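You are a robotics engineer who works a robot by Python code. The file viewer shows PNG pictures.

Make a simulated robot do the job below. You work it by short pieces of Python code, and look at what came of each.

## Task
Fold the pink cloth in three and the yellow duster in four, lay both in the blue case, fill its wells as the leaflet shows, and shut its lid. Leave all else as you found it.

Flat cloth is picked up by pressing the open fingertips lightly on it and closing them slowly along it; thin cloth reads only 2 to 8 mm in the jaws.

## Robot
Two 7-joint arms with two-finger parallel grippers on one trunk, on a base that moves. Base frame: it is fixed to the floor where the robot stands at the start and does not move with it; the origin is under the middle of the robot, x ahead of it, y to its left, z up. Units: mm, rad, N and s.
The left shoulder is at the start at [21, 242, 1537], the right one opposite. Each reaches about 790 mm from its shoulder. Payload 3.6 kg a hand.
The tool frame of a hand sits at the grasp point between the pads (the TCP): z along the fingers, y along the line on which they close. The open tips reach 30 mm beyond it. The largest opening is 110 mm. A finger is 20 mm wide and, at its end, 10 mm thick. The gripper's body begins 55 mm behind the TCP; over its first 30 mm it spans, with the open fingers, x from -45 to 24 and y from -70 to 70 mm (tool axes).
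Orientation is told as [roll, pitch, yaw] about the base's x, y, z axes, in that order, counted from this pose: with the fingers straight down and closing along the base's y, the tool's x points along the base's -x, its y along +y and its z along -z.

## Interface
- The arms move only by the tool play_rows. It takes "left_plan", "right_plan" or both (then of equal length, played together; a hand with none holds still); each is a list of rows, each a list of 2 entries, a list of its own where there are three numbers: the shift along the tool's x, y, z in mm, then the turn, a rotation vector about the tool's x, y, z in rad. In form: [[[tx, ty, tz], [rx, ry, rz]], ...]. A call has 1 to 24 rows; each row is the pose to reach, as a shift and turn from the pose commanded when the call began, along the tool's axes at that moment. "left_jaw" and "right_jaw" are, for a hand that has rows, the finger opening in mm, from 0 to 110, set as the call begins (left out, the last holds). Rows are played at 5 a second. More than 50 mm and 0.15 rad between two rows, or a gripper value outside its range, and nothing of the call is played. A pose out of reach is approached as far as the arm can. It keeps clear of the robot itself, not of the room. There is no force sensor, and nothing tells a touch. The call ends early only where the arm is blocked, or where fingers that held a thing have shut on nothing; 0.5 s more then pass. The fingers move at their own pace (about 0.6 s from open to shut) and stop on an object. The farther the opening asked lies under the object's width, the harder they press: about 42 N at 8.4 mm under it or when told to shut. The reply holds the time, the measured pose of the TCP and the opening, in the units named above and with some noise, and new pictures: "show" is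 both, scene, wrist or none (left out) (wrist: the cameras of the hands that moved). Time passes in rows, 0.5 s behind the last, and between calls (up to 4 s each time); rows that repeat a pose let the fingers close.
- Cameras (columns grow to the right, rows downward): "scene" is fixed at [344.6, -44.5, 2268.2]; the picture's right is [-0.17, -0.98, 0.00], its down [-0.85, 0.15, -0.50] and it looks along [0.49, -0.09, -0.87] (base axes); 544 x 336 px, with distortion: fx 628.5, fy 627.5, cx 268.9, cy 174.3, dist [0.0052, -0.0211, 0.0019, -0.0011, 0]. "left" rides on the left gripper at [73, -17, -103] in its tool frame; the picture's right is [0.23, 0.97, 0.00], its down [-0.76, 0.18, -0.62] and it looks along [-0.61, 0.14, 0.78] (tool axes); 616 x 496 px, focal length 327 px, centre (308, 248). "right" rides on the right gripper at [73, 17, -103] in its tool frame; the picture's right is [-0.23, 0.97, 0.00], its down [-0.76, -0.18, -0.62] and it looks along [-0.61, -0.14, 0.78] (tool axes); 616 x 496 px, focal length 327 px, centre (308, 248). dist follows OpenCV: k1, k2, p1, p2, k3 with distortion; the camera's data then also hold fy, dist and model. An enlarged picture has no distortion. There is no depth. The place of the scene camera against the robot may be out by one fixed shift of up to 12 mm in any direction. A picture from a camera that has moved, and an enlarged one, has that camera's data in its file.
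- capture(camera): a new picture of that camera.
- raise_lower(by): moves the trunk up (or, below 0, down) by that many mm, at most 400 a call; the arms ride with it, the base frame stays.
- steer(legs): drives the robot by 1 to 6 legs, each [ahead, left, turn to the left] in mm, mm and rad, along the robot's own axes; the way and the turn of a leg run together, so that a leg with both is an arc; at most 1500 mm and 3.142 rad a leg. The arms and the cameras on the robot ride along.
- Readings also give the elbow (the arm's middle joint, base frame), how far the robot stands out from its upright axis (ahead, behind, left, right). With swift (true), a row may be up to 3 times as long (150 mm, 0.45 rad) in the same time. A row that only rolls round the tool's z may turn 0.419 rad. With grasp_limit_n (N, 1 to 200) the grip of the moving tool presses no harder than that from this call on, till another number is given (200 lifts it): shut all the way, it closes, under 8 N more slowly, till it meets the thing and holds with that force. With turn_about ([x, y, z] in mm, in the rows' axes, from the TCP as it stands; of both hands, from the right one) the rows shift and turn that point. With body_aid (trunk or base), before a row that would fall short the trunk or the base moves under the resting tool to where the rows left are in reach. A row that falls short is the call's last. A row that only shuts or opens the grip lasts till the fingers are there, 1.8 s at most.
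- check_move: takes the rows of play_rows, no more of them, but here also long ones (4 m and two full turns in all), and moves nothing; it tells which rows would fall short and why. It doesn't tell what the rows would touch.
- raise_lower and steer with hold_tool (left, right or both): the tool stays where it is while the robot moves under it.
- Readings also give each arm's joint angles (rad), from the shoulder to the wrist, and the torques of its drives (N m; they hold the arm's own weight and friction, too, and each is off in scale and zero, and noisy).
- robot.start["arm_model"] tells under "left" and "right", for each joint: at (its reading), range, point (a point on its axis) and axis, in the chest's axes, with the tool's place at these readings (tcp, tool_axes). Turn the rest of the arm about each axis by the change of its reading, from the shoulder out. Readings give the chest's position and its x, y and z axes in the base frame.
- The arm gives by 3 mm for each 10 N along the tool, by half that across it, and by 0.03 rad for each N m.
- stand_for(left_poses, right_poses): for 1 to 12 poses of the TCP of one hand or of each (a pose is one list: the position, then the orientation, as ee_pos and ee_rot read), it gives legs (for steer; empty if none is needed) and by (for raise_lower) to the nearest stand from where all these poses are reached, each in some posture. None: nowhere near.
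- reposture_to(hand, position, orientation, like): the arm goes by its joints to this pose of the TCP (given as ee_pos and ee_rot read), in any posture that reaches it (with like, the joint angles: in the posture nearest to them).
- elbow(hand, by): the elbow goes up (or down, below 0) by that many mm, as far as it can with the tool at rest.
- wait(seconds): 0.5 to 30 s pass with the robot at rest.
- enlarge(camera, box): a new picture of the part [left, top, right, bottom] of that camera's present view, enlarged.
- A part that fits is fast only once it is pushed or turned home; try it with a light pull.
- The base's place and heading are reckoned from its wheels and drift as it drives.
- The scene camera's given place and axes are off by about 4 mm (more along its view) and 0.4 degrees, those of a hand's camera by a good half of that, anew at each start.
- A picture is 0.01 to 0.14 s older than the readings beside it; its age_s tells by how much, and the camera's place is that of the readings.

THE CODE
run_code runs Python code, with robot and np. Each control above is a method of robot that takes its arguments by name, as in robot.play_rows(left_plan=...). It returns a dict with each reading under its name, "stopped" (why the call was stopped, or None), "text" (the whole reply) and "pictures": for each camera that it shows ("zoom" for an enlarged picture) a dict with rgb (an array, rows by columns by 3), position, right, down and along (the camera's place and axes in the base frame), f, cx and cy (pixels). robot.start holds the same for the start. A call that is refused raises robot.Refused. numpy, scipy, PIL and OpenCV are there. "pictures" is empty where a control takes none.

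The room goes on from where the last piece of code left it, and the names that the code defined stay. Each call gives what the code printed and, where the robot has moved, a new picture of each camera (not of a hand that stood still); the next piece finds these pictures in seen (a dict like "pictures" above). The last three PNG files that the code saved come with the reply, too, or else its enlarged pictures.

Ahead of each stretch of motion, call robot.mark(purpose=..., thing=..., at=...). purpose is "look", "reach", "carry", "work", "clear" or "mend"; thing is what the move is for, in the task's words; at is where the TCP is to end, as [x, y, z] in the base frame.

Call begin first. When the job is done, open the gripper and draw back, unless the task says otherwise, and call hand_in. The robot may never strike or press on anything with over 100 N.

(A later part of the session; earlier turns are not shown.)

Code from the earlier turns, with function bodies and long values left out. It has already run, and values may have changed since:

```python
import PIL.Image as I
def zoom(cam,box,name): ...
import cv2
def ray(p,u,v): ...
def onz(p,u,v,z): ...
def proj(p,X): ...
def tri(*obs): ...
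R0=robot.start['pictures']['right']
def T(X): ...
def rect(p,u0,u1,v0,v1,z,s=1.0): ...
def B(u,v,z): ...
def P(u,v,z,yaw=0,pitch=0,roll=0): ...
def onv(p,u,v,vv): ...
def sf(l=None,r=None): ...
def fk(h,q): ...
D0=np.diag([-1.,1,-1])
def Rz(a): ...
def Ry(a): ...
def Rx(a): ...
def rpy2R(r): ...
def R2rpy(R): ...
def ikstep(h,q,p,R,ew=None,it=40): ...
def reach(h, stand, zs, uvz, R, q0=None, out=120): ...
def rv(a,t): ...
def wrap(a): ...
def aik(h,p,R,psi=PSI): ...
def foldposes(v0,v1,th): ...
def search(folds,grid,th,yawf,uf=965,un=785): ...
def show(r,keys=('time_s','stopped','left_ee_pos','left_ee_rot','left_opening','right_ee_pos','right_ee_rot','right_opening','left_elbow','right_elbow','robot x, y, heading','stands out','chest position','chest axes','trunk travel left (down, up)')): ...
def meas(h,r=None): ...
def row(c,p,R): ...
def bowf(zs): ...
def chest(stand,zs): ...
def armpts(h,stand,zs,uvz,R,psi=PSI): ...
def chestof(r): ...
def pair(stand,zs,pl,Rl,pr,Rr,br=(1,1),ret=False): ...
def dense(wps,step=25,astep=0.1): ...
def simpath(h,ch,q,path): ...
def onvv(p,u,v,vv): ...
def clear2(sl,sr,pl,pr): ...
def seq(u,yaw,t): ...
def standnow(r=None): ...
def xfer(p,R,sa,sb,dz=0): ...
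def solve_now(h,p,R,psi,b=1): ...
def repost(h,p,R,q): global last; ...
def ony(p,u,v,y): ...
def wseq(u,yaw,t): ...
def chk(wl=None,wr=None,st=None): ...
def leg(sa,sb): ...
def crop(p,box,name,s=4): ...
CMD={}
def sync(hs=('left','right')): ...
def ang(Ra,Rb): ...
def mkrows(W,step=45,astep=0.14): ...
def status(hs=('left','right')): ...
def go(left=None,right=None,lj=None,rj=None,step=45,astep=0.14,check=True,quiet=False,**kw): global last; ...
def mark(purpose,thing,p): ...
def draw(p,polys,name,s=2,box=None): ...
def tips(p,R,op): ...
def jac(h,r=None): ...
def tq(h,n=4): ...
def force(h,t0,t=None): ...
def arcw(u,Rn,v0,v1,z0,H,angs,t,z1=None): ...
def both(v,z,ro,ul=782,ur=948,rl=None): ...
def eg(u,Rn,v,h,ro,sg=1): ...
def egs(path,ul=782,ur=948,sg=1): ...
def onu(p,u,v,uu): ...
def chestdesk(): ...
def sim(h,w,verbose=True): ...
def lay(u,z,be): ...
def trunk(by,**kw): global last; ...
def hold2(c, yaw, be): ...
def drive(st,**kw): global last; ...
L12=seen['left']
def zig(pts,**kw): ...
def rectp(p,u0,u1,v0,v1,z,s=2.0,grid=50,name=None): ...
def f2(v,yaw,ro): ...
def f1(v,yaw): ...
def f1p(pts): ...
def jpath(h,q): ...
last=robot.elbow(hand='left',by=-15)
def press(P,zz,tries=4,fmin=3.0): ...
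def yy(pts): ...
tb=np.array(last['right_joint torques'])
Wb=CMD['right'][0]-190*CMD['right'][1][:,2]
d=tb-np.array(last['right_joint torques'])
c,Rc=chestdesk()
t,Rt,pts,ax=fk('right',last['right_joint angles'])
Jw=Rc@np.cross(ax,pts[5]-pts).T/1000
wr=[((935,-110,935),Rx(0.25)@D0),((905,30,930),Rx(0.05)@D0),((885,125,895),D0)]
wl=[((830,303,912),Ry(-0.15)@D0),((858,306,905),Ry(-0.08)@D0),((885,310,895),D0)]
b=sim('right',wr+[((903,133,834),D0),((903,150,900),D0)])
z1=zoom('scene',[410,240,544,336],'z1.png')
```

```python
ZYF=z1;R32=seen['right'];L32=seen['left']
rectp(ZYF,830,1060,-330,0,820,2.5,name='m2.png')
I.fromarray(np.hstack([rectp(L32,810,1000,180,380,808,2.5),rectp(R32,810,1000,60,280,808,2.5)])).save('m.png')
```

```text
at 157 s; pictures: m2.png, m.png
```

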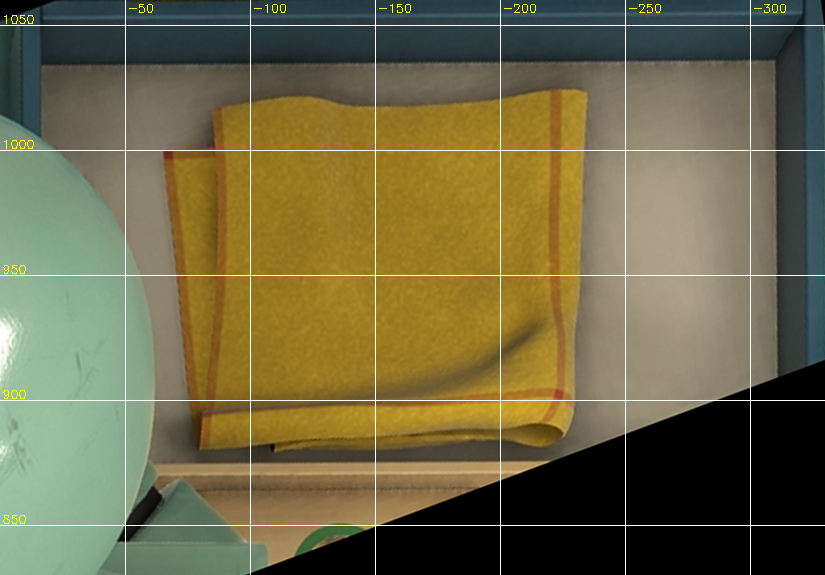

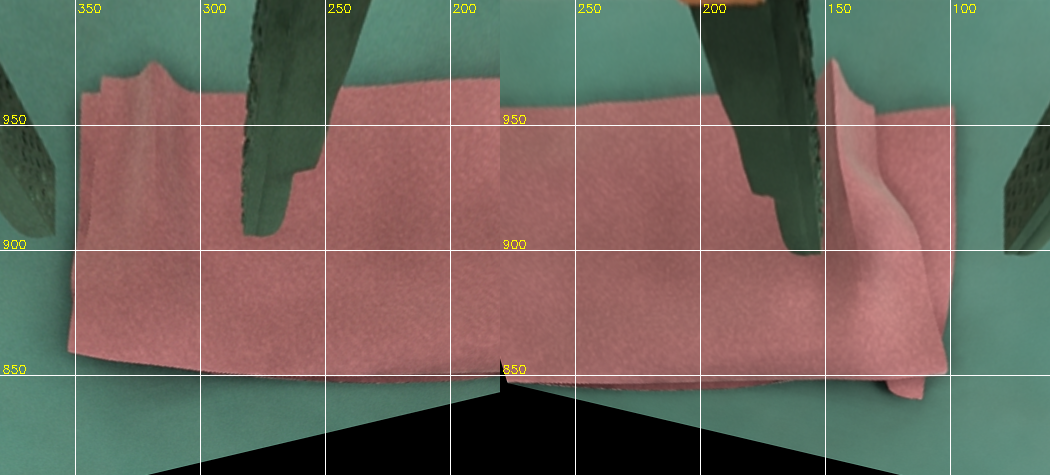

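```python
pl=np.array([906,310,0.]);pr=np.array([903,135,0.]);RLp=Rx(0.005)@D0;RRp=Rx(0.022)@D0
mark('reach','pink cloth',pr+[0,0,832])
go(left=[(pl+[0,0,848],RLp)],right=[(pr+[0,0,848],RRp)],step=25,quiet=True)
T0={h:np.array(last[h+'_joint torques']) for h in ('left','right')}
zz=press({'left':(pl,RLp),'right':(pr,RRp)},{'left':832,'right':832})
pics=[np.hstack([last['pictures'][h]['rgb'][40:300,130:490] if h in last['pictures'] else robot.capture(camera=h)['pictures'][h]['rgb'][40:300,130:490] for h in ('left','right')])]
mark('work','pink cloth',pr+[0,16,832])
for op,d in ((36,7),(22,13),(0,16)):
    go(left=[(np.r_[pl[:2],zz['left']]-[0,d,0],RLp)],right=[(np.r_[pr[:2],zz['right']]+[0,d,0],RRp)],lj=op,rj=op,step=8,check=False,quiet=True,show='wrist')
    print(op,[(last[h+'_opening'],force(h,T0[h]),meas(h)[0]) for h in T0])
    pics.append(np.hstack([last['pictures'][h]['rgb'][40:300,130:490] for h in ('left','right')]))
I.fromarray(np.vstack([np.hstack(pics[:2]),np.hstack(pics[2:])])).save('s.png')
```

```text
{'left': 832, 'right': 832} {'left': (np.float64(1.3), np.float64(3.7)), 'right': (np.float64(0.9), np.float64(2.4))}
{'left': 832, 'right': 830.5} {'left': (np.float64(1.3), np.float64(4.6)), 'right': (np.float64(2.1), np.float64(12.1))}
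36 [(35.6, array([0.1, 2.7, 4.6]), array([905.7, 305.8, 833.3])), (35.9, array([ 0.5, -2. ,  6. ]), array([904.4, 141.1, 832.5]))]
22 [(20.7, array([0.5, 2.7, 3.5]), array([905.6, 299.5, 833.3])), (21.4, array([-1.5, -3.1,  7.4]), array([904.3, 147. , 832.5]))]
0 [(2.6, array([1.2, 2.4, 3.2]), array([905.8, 297. , 833.1])), (3.7, array([ 0.3, -2.1,  6.6]), array([904.4, 150.6, 832.4]))]
at 163 s; pictures: scene, right, left, s.png
```

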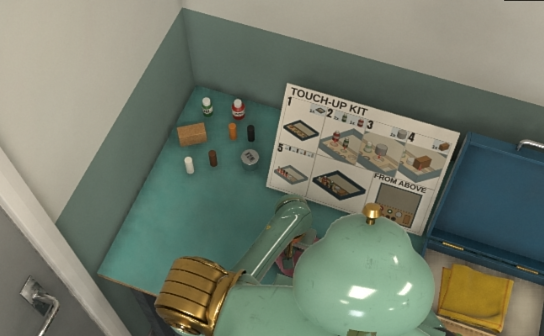

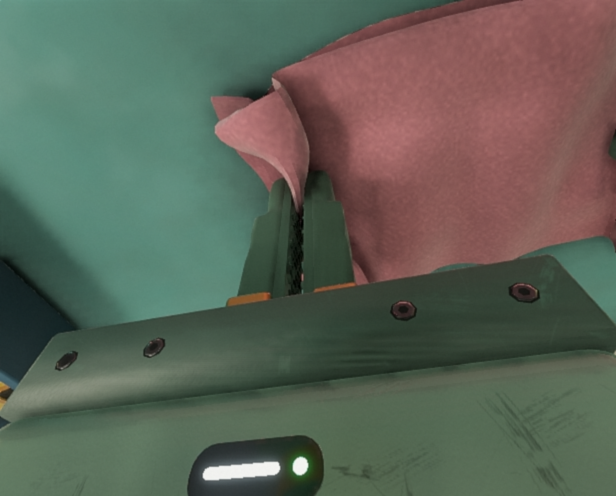

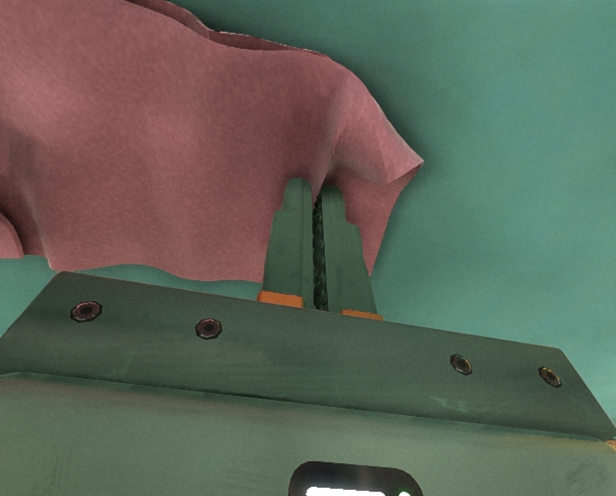

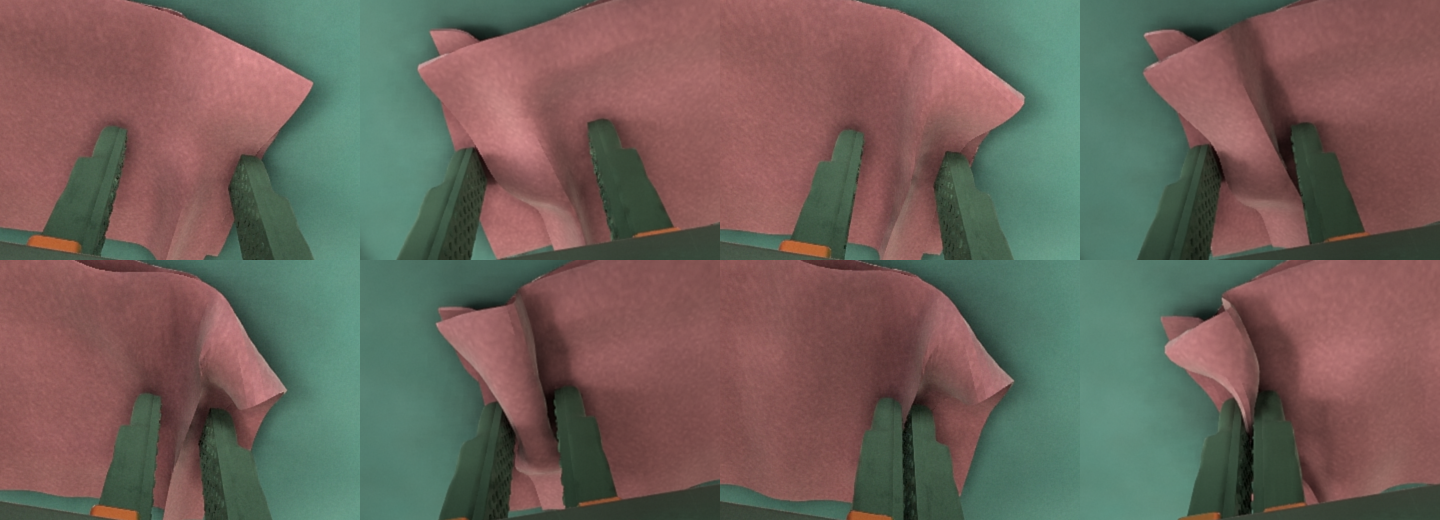

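```python
R33=seen['right'];L33=seen['left']
print('L',[T(onz(L33,*uv,804)) for uv in ((372,275),(385,235),(402,195),(420,165))])
print('R',[T(onz(R33,*uv,803)) for uv in ((211,97),(240,155),(268,190))])
z1=zoom('left',[270,40,470,310],'z1.png');z2=zoom('right',[170,40,400,300],'z2.png')
I.fromarray(np.hstack([rectp(L33,810,1000,180,380,806,2.5),rectp(R33,810,1000,60,280,806,2.5)])).save('m.png')
```

```text
L [array([946.6, 342.1, 804. ]), array([919.1, 338.8, 804. ]), array([895.9, 337.7, 804. ]), array([880.5, 339.3, 804. ])]
R [array([852.6, 125.4, 803. ]), array([876.5, 127.9, 803. ]), array([895. , 134.2, 803. ])]
at 163 s; pictures: z1.png, z2.png, m.png
```

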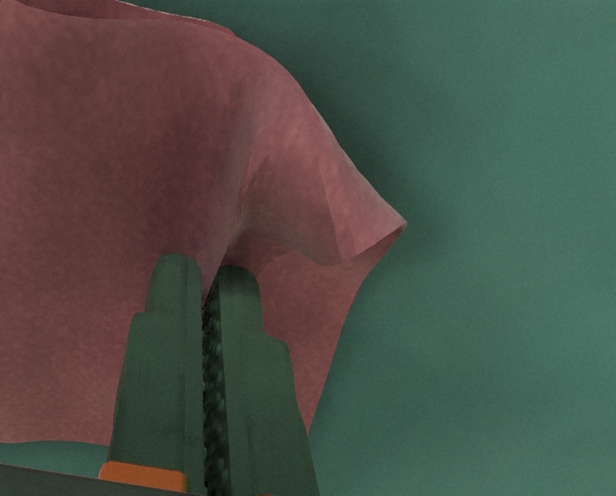

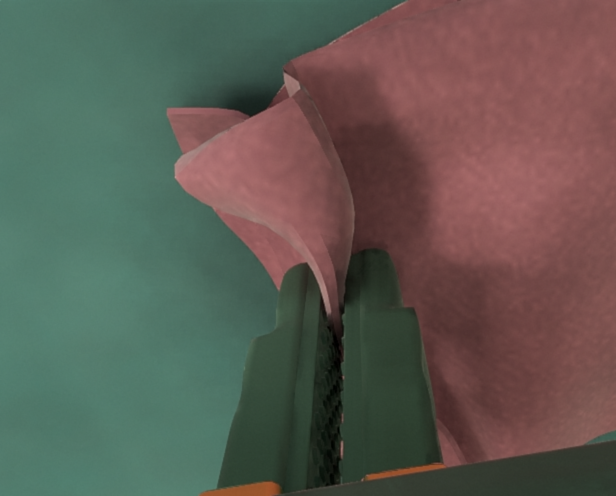

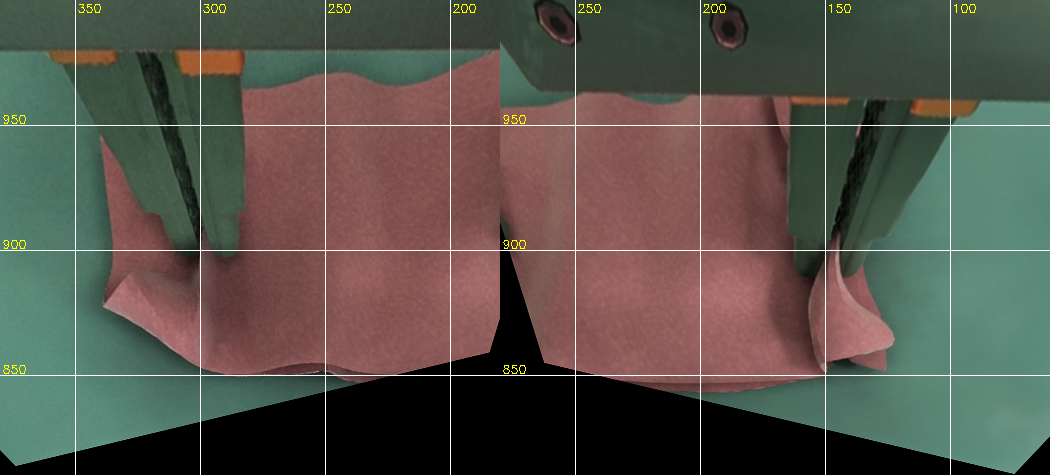

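```python
mark('mend','pink cloth',(906,314,830))
R_=Rx(-0.028)@D0
off=meas('left')[0][1]-CMD['left'][0][1];print(off)
vc=314-2.5
go(left=[((906,302,840),RLp),((906,vc,842),R_)],lj=57,step=6,check=False,quiet=True,show='wrist')
pics=[last['pictures']['left']['rgb'][40:300,150:510]]
T0['left']=np.array(last['left_joint torques'])
go(left=[((906,vc,828.5),R_)],step=5,check=False,quiet=True,show='wrist');print(meas('left')[0],force('left',T0['left']))
pics.append(last['pictures']['left']['rgb'][40:300,150:510])
op=42
go(left=[((906,vc-7.5,828.5),R_)],lj=op,step=8,check=False,quiet=True,show='wrist');print(last['left_opening'],meas('left')[0],force('left',T0['left']))
pics.append(last['pictures']['left']['rgb'][40:300,150:510])
I.fromarray(cv2.resize(np.hstack(pics),None,fx=1.35,fy=1.35,interpolation=cv2.INTER_CUBIC)).save('s.png')
```

```text
3.0081546574278946
[906.1 313.7 831.4] [-0.5 -1.1  7.8]
41.2 [906.2 306.8 831.5] [-1.6  1.4 10.4]
at 166 s; pictures: scene, left, s.png
```

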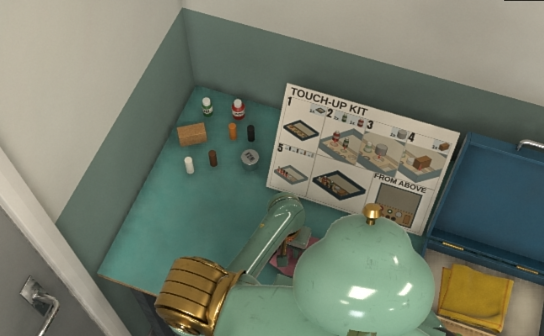

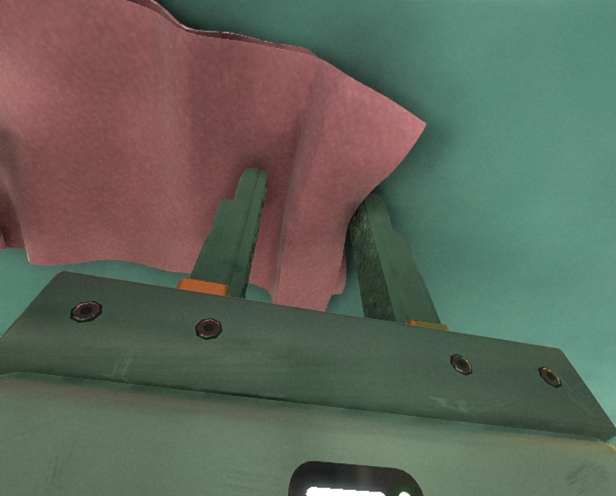

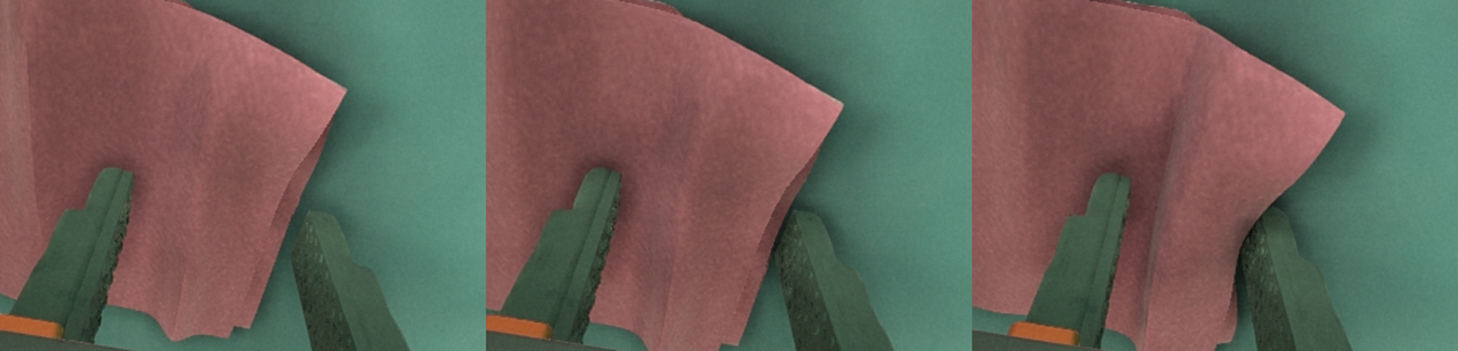

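```python
pics=[]
for op,d in ((27,14.5),(13,19),(0,21)):
    go(left=[((906,vc-d,828.5),R_)],lj=op,step=8,check=False,quiet=True,show='wrist');print(last['left_opening'],meas('left')[0],force('left',T0['left']))
    pics.append(last['pictures']['left']['rgb'][40:300,150:510])
I.fromarray(cv2.resize(np.hstack(pics),None,fx=1.35,fy=1.35,interpolation=cv2.INTER_CUBIC)).save('s.png')
```

```text
25.7 [906.  299.9 831.7] [-1.9  4.7 11.3]
14.3 [906.2 295.9 831.8] [-3.   4.8 12.5]
7.7 [906.4 293.7 831.9] [-0.7  5.7 10.9]
at 168 s; pictures: scene, left, s.png
```

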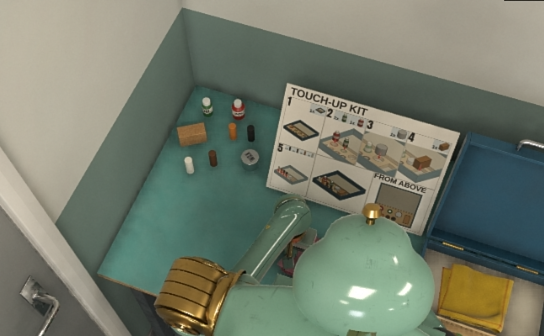

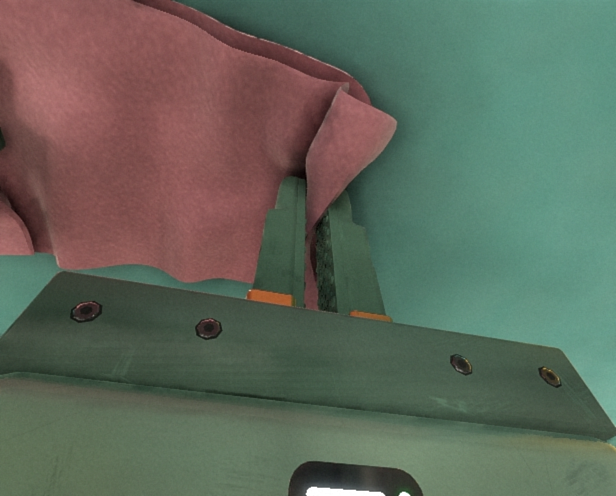

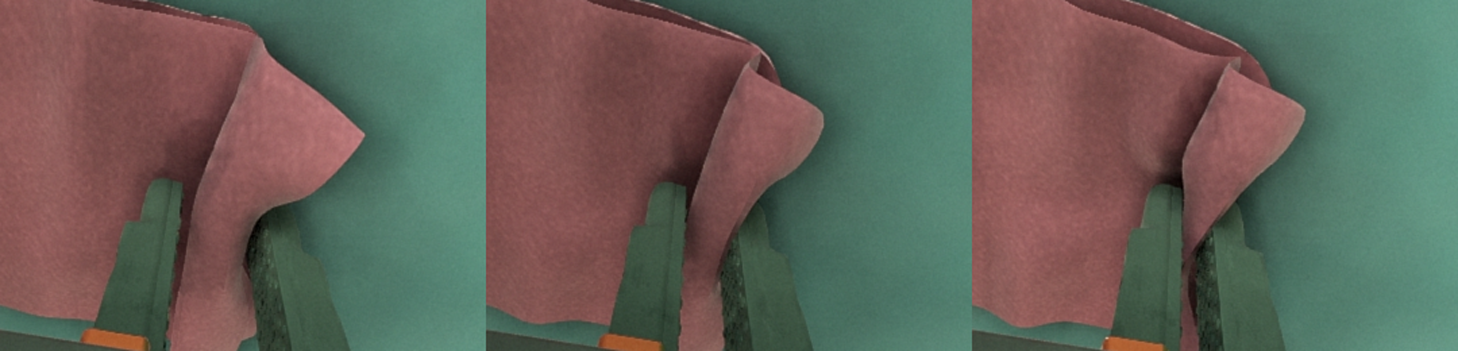

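```python
mark('carry','pink cloth',(905,146,868))
go(left=[((906,293,845),Rx(-0.015)@D0),((906,296,868),D0)],right=[((903,149,845),Rx(0.012)@D0),((903,145,868),D0)],step=10)
for h in T0: print(force(h,T0[h]))
```

```text
t 168.9
left p [905.3 298.5 868.4] dp [-0.7  2.5  0.4] drot(mrad) [-2.  -2.   5.7] open 6.7 q [0.115, 0.068, -0.232, 1.763, 0.904, -2.271, 1.084] elb [ 626.6  368.8 1019.1]
right p [903.8 145.2 867.2] dp [ 0.8  0.2 -0.8] drot(mrad) [-3.   4.  -1.3] open 3.6 q [0.442, -0.127, -0.846, 1.335, 0.923, -2.089, 1.566] elb [ 709.1  -68.5 1051.8]
[-1.6  2.1  1.5]
[-3.  -2.8  2.8]
at 169 s; pictures: scene, right, left
```

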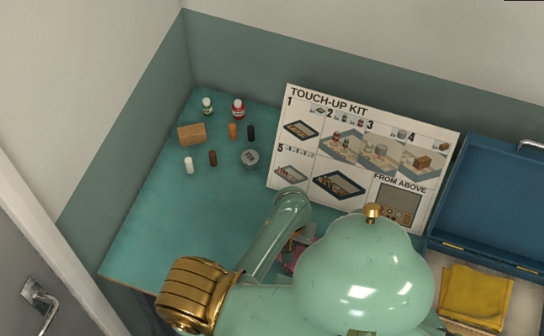

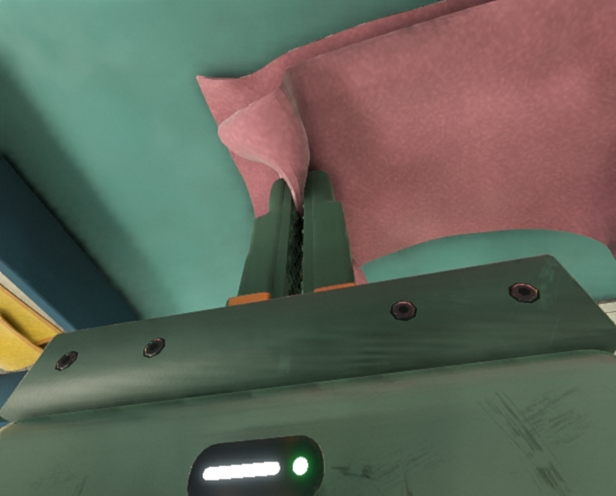

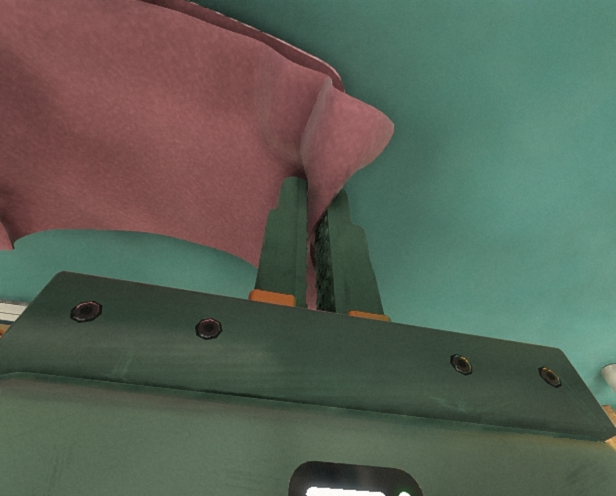

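```python
R34=seen['right'];print([T(onz(R34,*uv,803)) for uv in ((197,76),(228,150),(253,208))])
mark('mend','pink cloth',(903,132,830))
go(left=[((906,293,838),D0)],right=[((903,146,838),D0)],step=12,quiet=True)
go(right=[((903,143,840),D0),((903,131,843),Rx(0.033)@D0)],rj=60,step=6,check=False,quiet=True)
R35=robot.capture(camera='right')['pictures']['right']
draw(R35,[(t,(0,255,255)) for t in tips(np.array([903,131,832.]),Rx(0.03)@D0,60)],'r.png',2,(100,0,500,320))
```

```text
[array([848.5, 105. , 803. ]), array([884.6, 105.7, 803. ]), array([921.3, 106.8, 803. ])]
at 171 s; pictures: scene, right, left, r.png
```

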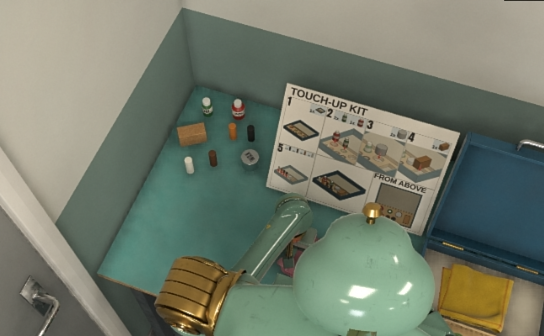

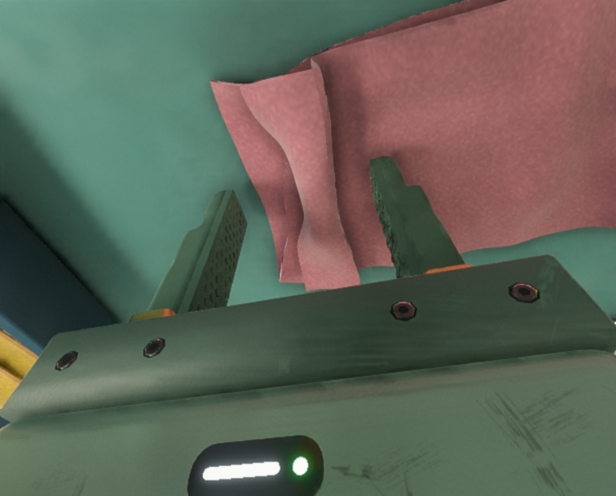

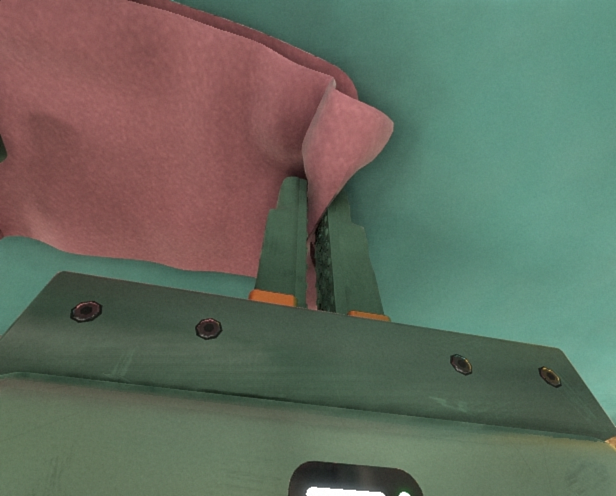

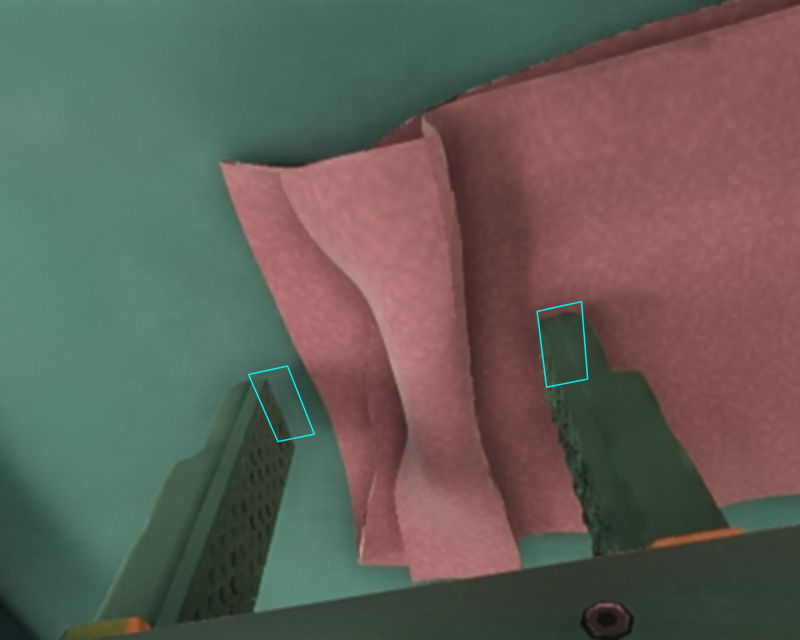

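```python
T0['right']=np.array(last['right_joint torques']);R_=Rx(0.033)@D0
go(right=[((903,131,828.5),R_)],step=5,check=False,quiet=True);print(meas('right')[0],force('right',T0['right']))
pics=[]
for op,d in ((44,8),(28,15.5),(14,21),(0,23)):
    go(right=[((903,131+d,828.5),R_)],rj=op,step=8.5,check=False,quiet=True,show='wrist');print(last['right_opening'],meas('right')[0],force('right',T0['right']))
    pics.append(last['pictures']['right']['rgb'][40:300,150:450])
I.fromarray(cv2.resize(np.hstack(pics),None,fx=1.25,fy=1.25,interpolation=cv2.INTER_CUBIC)).save('s.png')
```

```text
[903.6 131.3 831.1] [-2.4 -2.7  9.5]
44.1 [903.8 140.1 831.1] [0.6 1.5 7.4]
26.8 [904.1 146.5 831.3] [ 0.3 -1.4  7.3]
15.1 [904.7 150.6 831.3] [ 0.1 -3.7  9.2]
11.8 [905.  152.8 832.7] [ 0.7 -6.6 13.8]
at 176 s; pictures: scene, right, s.png
```

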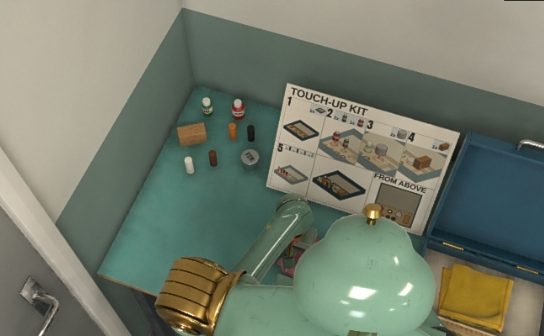

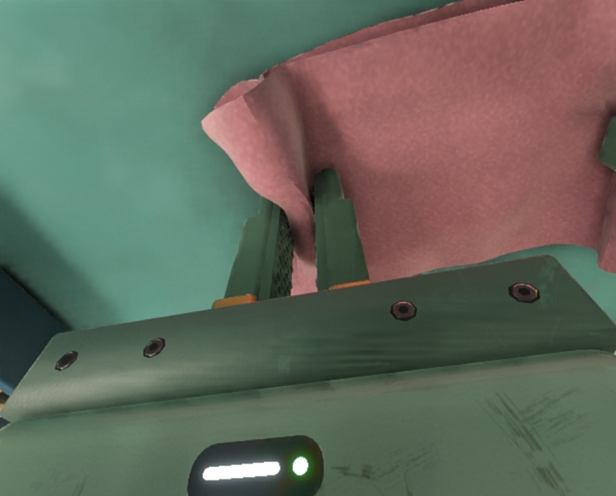

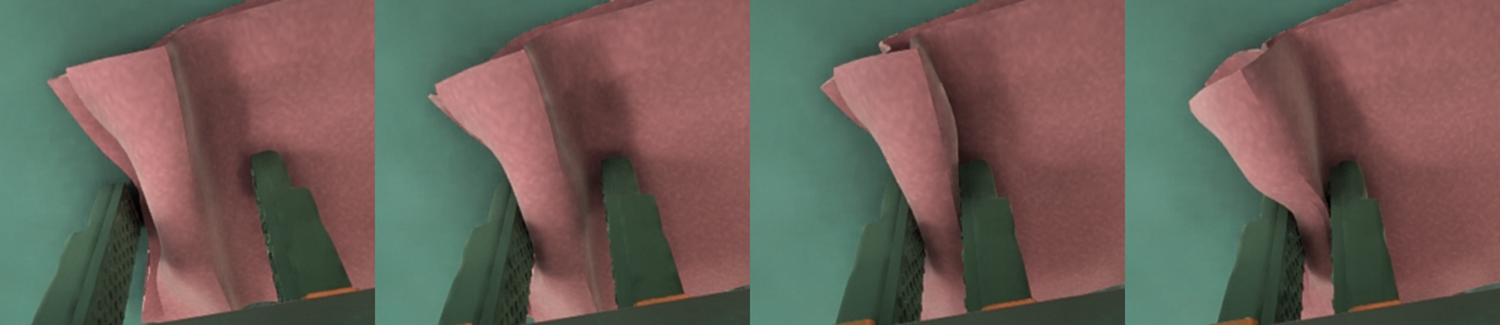

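```python
mark('carry','pink cloth',(925,110,935))
go(left=[((906,292,850),D0),((910,288,890),Ry(-0.03)@D0),((925,255,932),Ry(-0.08)@D0)],right=[((903,153,850),Rx(0.015)@D0),((907,145,890),Ry(-0.03)@D0),((922,112,932),Ry(-0.08)@D0)],step=[10,15,18])
```

```text
t 178.6
left p [925.4 257.9 932. ] dp [0.4 2.9 0. ] drot(mrad) [ 0.  -1.   3.7] open 6.7 q [0.175, -0.091, -0.232, 1.874, 0.913, -2.517, 1.216] elb [ 644.2  318.8 1024. ]
right p [922.9 112.3 931.1] dp [ 0.9  0.3 -0.9] drot(mrad) [-4.   7.   1.4] open 4.2 q [0.415, -0.099, -0.728, 1.59, 1.03, -2.395, 1.658] elb [ 705.1  -79.  1048. ]
at 179 s; pictures: scene, right, left
```

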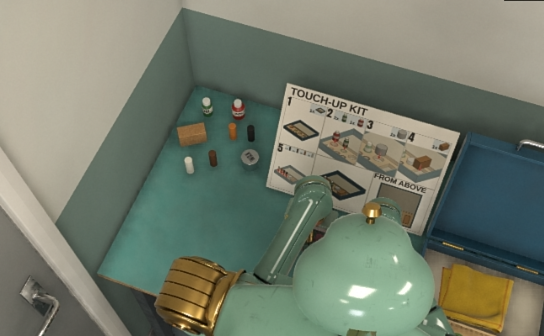

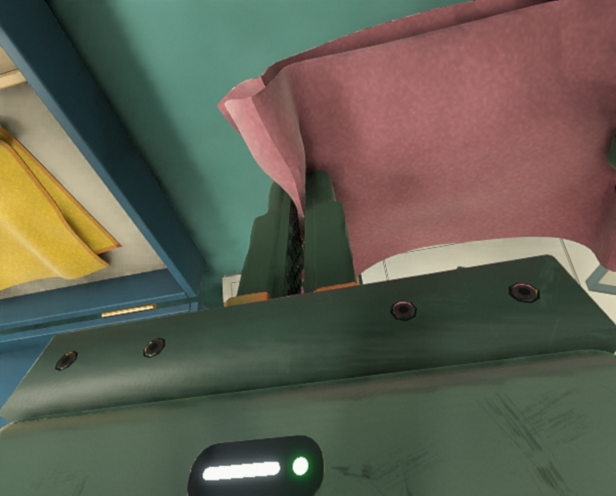

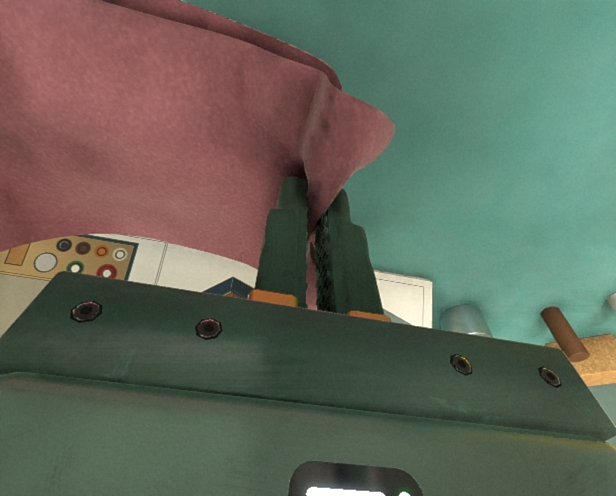

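```python
ST5=(552,100,-0.5)
def pk(c,yaw,be=0.08,sp=71.5):
    Q=Rz(yaw);c=np.array(c,float)
    return (c+Q@[1.5,sp,0],Q@Ry(-be)@D0),(c+Q@[-1.5,-sp,0],Q@Ry(-be)@D0)
c1=np.array([950,130,950.]);w1=pk(c1,0.25,0.12)
a=sim('left',[w1[0]]);b=sim('right',[w1[1]])
for h,i,s0 in (('left',0,a),('right',1,b)):
    w=[xfer(*w1[i],standnow(),ST5),pk((943,-168,935),0)[i],pk((945,-168,850),0,0)[i]]
    s=simpath(h,chest(ST5,1329),s0['Q'][-1],dense(w,step=20));print(h,w[0][0],s['err'].max().round(),s['mg'].min(0).round(2).tolist(),s['E'].min(0),s['E'].max(0))
```

```text
left err 0.0 mg [1.34, 0.16, 2.26, 0.65, 2.0, 0.35, 1.53] Emin [ 646.5  270.8 1026.4] Emax [ 652.3  306.3 1035.8] Wmax [ 911.7  239.9 1138.7]
right err 0.0 mg [1.59, 0.34, 1.85, 0.88, 1.71, 0.48, 1.42] Emin [ 710.8 -125.5 1048.9] Emax [ 732.4  -91.3 1058.1] Wmax [ 944.2   97.9 1138.7]
left [941.4 -10.5 950. ] 0.0 [1.4, 0.05, 2.14, 0.77, 2.18, 0.4, 1.29] [ 731.6  129.  1040.6] [ 788.1  173.5 1067.7]
right [ 904.2 -148.7  950. ] 0.0 [1.7, 0.45, 1.83, 0.87, 1.68, 0.58, 1.77] [ 615.3 -251.4 1064.2] [ 660.7 -214.9 1101.6]
at 179 s; pictures: none, as the robot has not moved
```

```python
ST5=(550,78,-0.5)
mark('carry','pink cloth',(943,-240,935))
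go(left=[w1[0]],right=[w1[1]],step=20,quiet=True)
drive(ST5)
w=pk((940,-168,930),0)
print(np.linalg.norm(CMD['left'][0]-CMD['right'][0]))
w=pk((940,-168,930),0,sp=np.linalg.norm(CMD['left'][0]-CMD['right'][0])/2)
go(left=[w[0]],right=[w[1]],step=20)
z1=zoom('scene',[410,240,544,336],'z1.png')
```

```text
stand [550.5  77.6 -50.9] {'left': array([938.8, -35.9, 949.8]), 'right': array([ 899.5, -175.8,  948.8])} 4.7 4.2
145.27071280887967
t 183.8
left p [941.6 -95.6 930.3] dp [ 0.1 -0.2  0.3] drot(mrad) [ 2.   1.  -5.1] open 4.7 q [0.419, -0.162, -0.504, 1.51, 0.871, -2.384, 1.923] elb [ 786.1  148.2 1052. ]
right p [ 938.8 -240.6  930.4] dp [0.3 0.  0.4] drot(mrad) [ 0.   2.  -0.3] open 4.2 q [0.688, 0.098, -0.679, 1.311, 1.155, -2.082, 0.826] elb [ 636.1 -262.2 1089.9]
at 184 s; pictures: scene, right, left, z1.png
```

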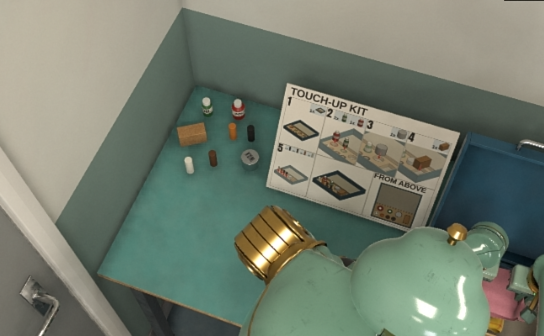

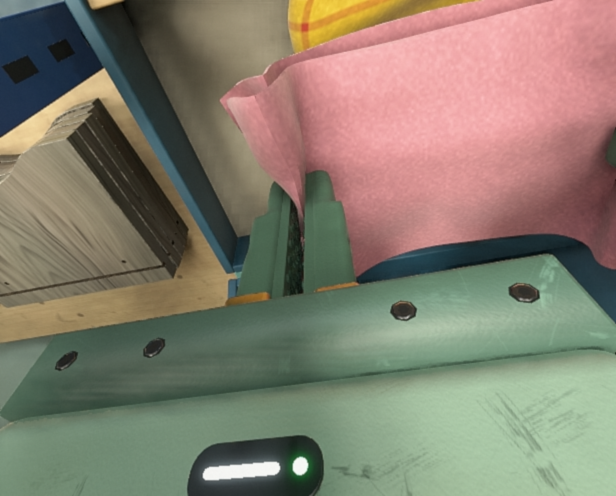

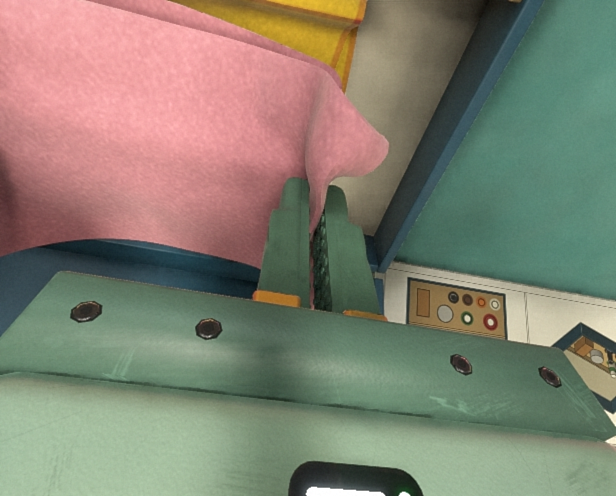

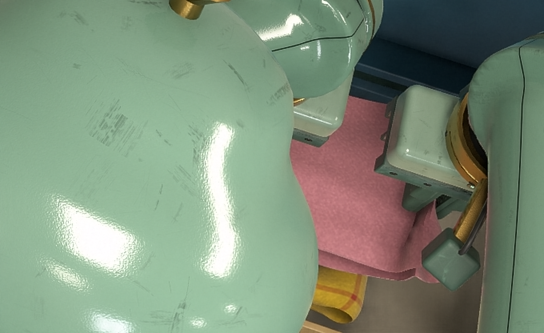

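```python
R36=seen['right'];L36=seen['left']
print('right wall',[T(onz(R36,*uv,845)) for uv in ((235,268),(85,0),(160,135))],'floor',T(onz(R36,236,238,808)))
print('left wall',[T(onz(L36,*uv,845)) for uv in ((378,268),(527,0))],'floor',T(onz(L36,375,237,808)),T(onz(L36,487,0,808)))
print('yellow',T(onz(L36,345,90,815)),T(onz(R36,304,27,835)))
print('pink near',[T(onz(R36,*uv,890)) for uv in ((300,55),(450,12))],'far',[T(onz(R36,*uv,z)) for uv,z in (((460,243),880),((460,243),895))],T(onz(L36,90,239,880)))
print('post',[T(onv(R36,*uv,-385)) for uv in ((103,68),(0,135),(65,3),(0,12))])
```

```text
right wall [array([1028.7, -320.2,  845. ]), array([ 852.1, -320.3,  845. ]), array([ 915.4, -320.5,  845. ])] floor [1028.1 -324.8  808. ]
left wall [array([1035.8,  -18.2,  845. ]), array([858.3, -16.9, 845. ])] floor [1034.4  -16.2  808. ] [862.4 -18.2 808. ]
yellow [921.1 -79.5 815. ] [ 885.5 -228.8  835. ]
pink near [array([ 885.1, -230.6,  890. ]), array([ 884.2, -177.3,  890. ])] far [array([1007.8, -160.6,  880. ]), array([ 992.3, -167. ,  895. ])] [1020.4 -215.5  880. ]
post [array([ 889. , -385. ,  751.2]), array([ 889.7, -385. ,  867.6]), array([ 848.5, -385. ,  750.3]), array([ 845.7, -385. ,  811.8])]
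at 184 s; pictures: none, as the robot has not moved
```

```python
w=pk((942,-169,864),0,0.0,sp=73.5)
mark('carry','pink cloth',w[1][0])
go(left=[w[0]],right=[w[1]],step=14,quiet=True)
mark('clear','pink cloth',(900,-230,960))
w2=pk((942,-169,868),0,0.0,sp=76);w3=pk((935,-169,910),0,0.03,sp=78);w4=pk((905,-160,955),0,0.05,sp=80)
go(left=[w2[0],w3[0],w4[0]],right=[w2[1],w3[1],w4[1]],lj=60,rj=60,step=[3,20,30])
z1=zoom('scene',[410,240,544,336],'z1.png')
```

```text
t 187.9
left p [906.5 -78.8 954.7] dp [-0.   1.2 -0.3] drot(mrad) [-4.  -1.  -3.5] open 59.6 q [0.737, 0.223, -1.087, 1.703, 1.501, -2.288, 2.477] elb [ 902.4  207.4 1096. ]
right p [ 903.6 -240.3  955.3] dp [ 0.1 -0.3  0.3] drot(mrad) [-4.  -2.  -1.5] open 60.2 q [0.614, 0.143, -0.627, 1.527, 1.311, -2.346, 1.011] elb [ 613.1 -266.3 1077. ]
at 188 s; pictures: scene, right, left, z1.png
```

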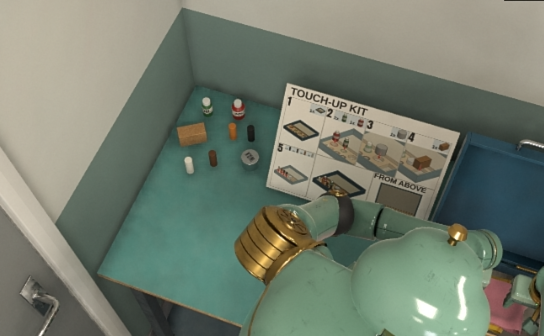

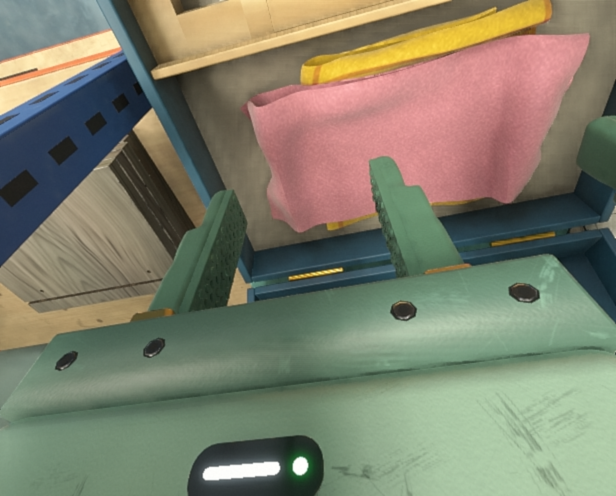

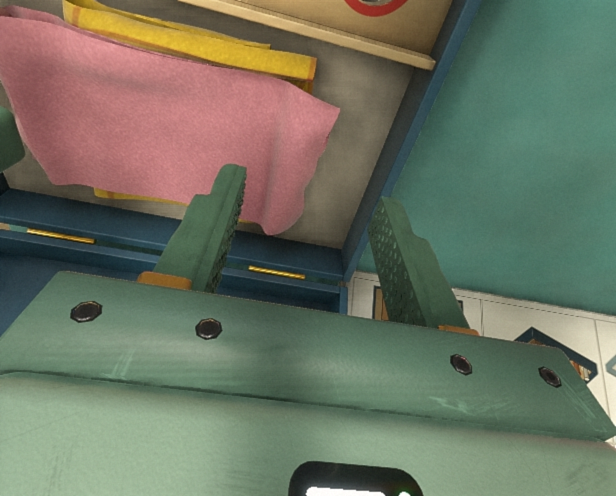

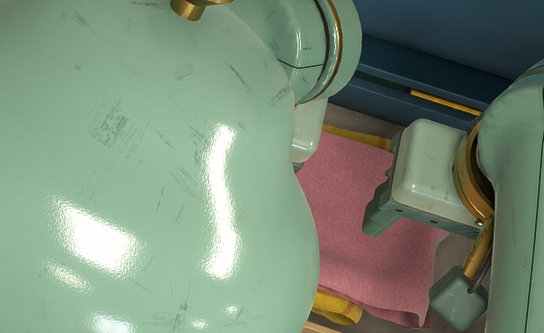

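```python
R37=seen['right'];L37=seen['left']
I.fromarray(np.vstack([rectp(L37,840,1050,-335,0,820,2.4),rectp(R37,840,1050,-335,0,820,2.4)])).save('m.png')
for n,a,b in (('near-left',(339,109),(589,35)),('far-left',(270,236),(510,203)),('far-right',(50,185),(300,232)),('yellow nl',(317,58),(549,0)),('yellow crease',(64,15),(303,80))):
    X,e=tri((L37,*a),(R37,*b));print(n,T(X),e)
z1=zoom('left',[200,40,400,250],'z1.png');z2=zoom('right',[225,60,400,250],'z2.png')
```

```text
near-left [899.  -61.2 818.4] [1.6, 1.6]
far-left [1014.4  -91.2  826.6] [3.2, 3.2]
far-right [1004.2 -269.8  826. ] [3.5, 3.5]
yellow nl [875.8 -83.1 806.7] [0.2, 0.2]
yellow crease [ 885.1 -238.2  813.8] [2.1, 2.1]
at 188 s; pictures: m.png, z1.png, z2.png
```

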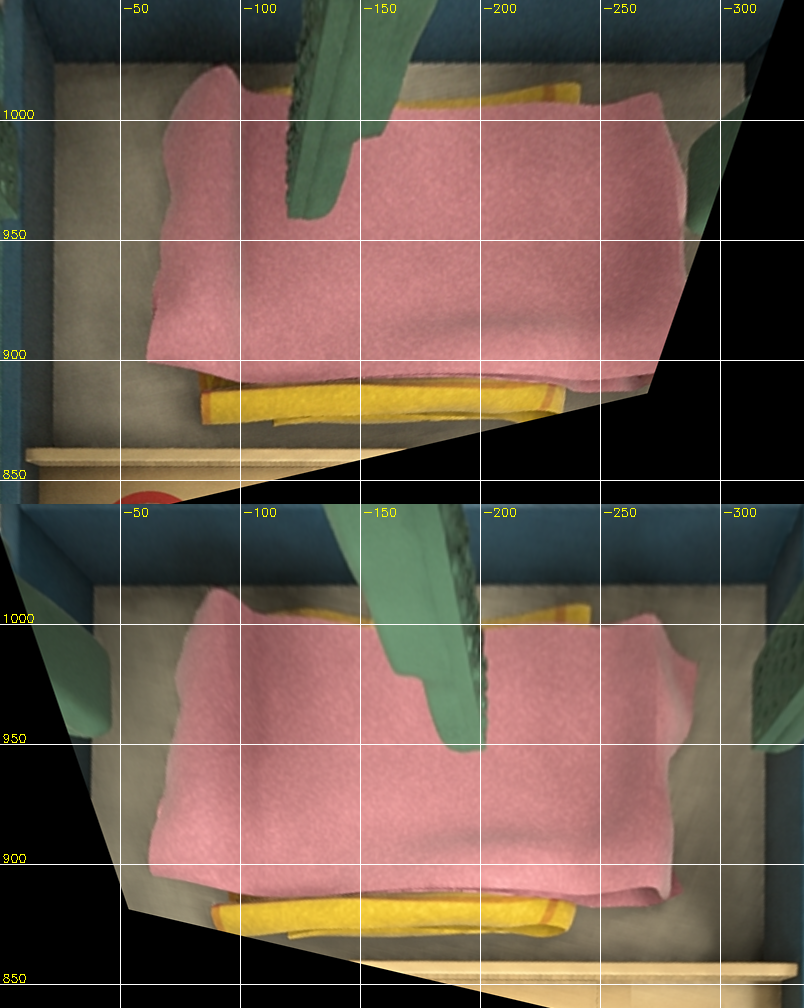

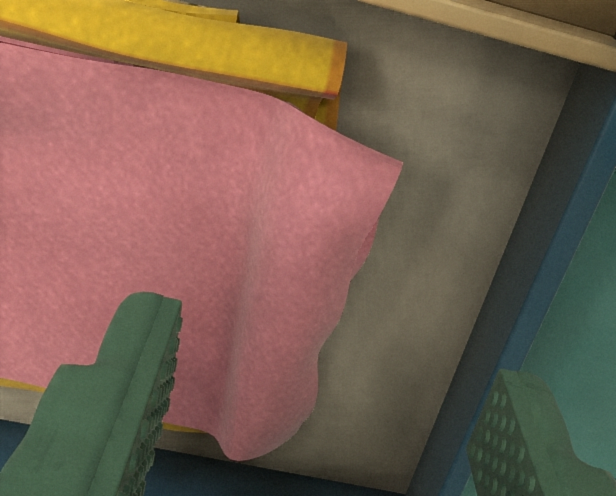

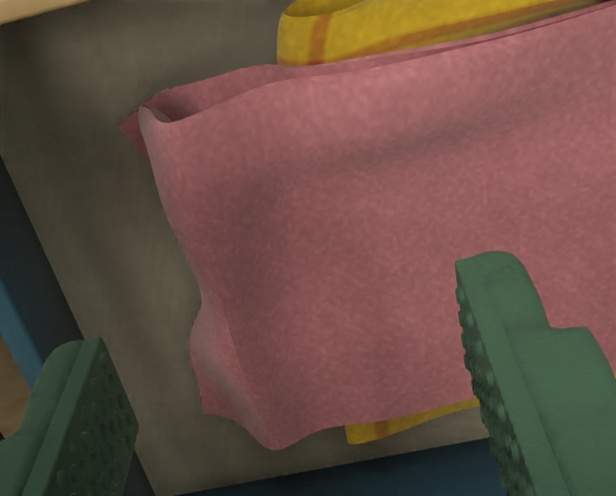

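```python
wl=[((800,-40,965),Rz(-0.35)@Ry(-0.1)@D0)];wr=[((755,-228,950),Rz(0.3)@Ry(-0.15)@D0)]
a=sim('left',wl);b=sim('right',wr)
mark('clear','pink cloth',wr[-1][0])
go(wl,wr,step=35)
```

```text
left err 0.0 mg [1.83, 0.63, 1.26, 0.45, 1.3, 0.4, 0.4] Emin [ 889.1  211.3 1081.2] Emax [ 900.4  225.5 1093.4] Wmax [ 877.7  -33.4 1154.1]
right err 0.0 mg [1.35, 0.58, 1.94, 0.36, 1.47, 0.47, 1.99] Emin [ 458.7 -296.6 1048.7] Emax [ 595.3 -270.8 1069. ] Wmax [ 873.1 -236.4 1144. ]
t 189.6
left p [799.6 -39.5 964.8] dp [-0.4  0.5 -0.2] drot(mrad) [-0.3 -0.9 -0.3] open 59.6 q [0.681, 0.264, -1.318, 2.065, 1.564, -2.459, 2.608] elb [ 890.2  225.6 1082.2]
right p [ 755.6 -226.7  950.4] dp [0.6 1.3 0.4] drot(mrad) [-2.5  1.3 -1.6] open 60.2 q [0.211, 0.49, -0.588, 2.161, 1.367, -2.279, 0.826] elb [ 459.8 -301.9 1051.9]
at 190 s; pictures: scene, right, left
```

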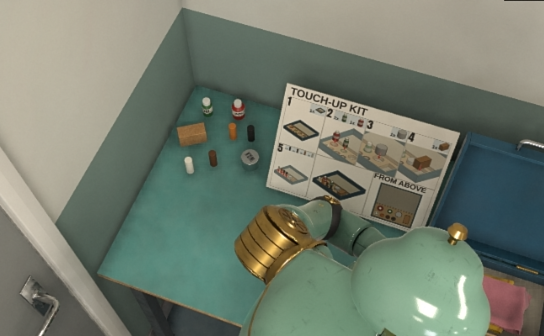

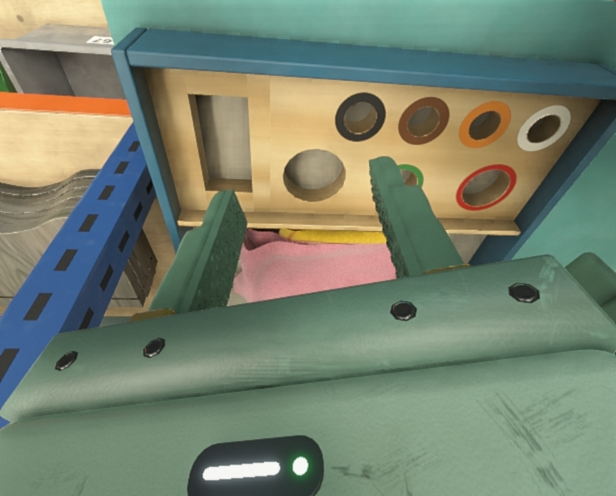

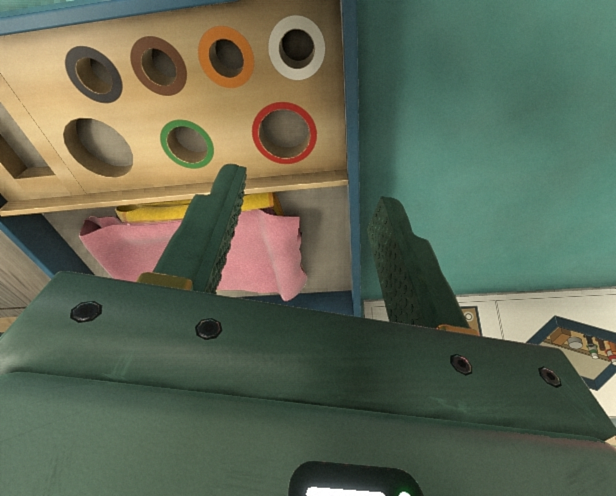

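```python
R38=seen['right'];L38=seen['left']
ZWL=zoom('left',[50,0,340,233],'z1.png');ZWR=zoom('right',[170,50,400,235],'z2.png');ZWR2=zoom('right',[330,60,590,269],'z3.png')
for n,a,b in (('black',(93.5,74),(360,117)),('brown',(158,66),(423.5,120)),('orange',(226,57),(485,123)),('white',(297,47.5),(545,127)),('red',(284,132.5),(486,187)),('wax',(98,147),(314.5,176))):
    X,e=tri((L38,*a),(R38,*b));print(n,T(X),e)
```

```text
black [ 766.5 -186.4  821. ] [1.4, 1.4]
brown [ 766.9 -140.7  819.7] [1.7, 1.7]
orange [767.4 -94.2 817.7] [1.7, 1.7]
white [768.1 -46.9 816.4] [1.4, 1.4]
red [823.6 -65.1 816.2] [1.6, 1.6]
wax [ 816.9 -213.7  820.7] [1.6, 1.6]
at 190 s; pictures: z1.png, z2.png, z3.png
```

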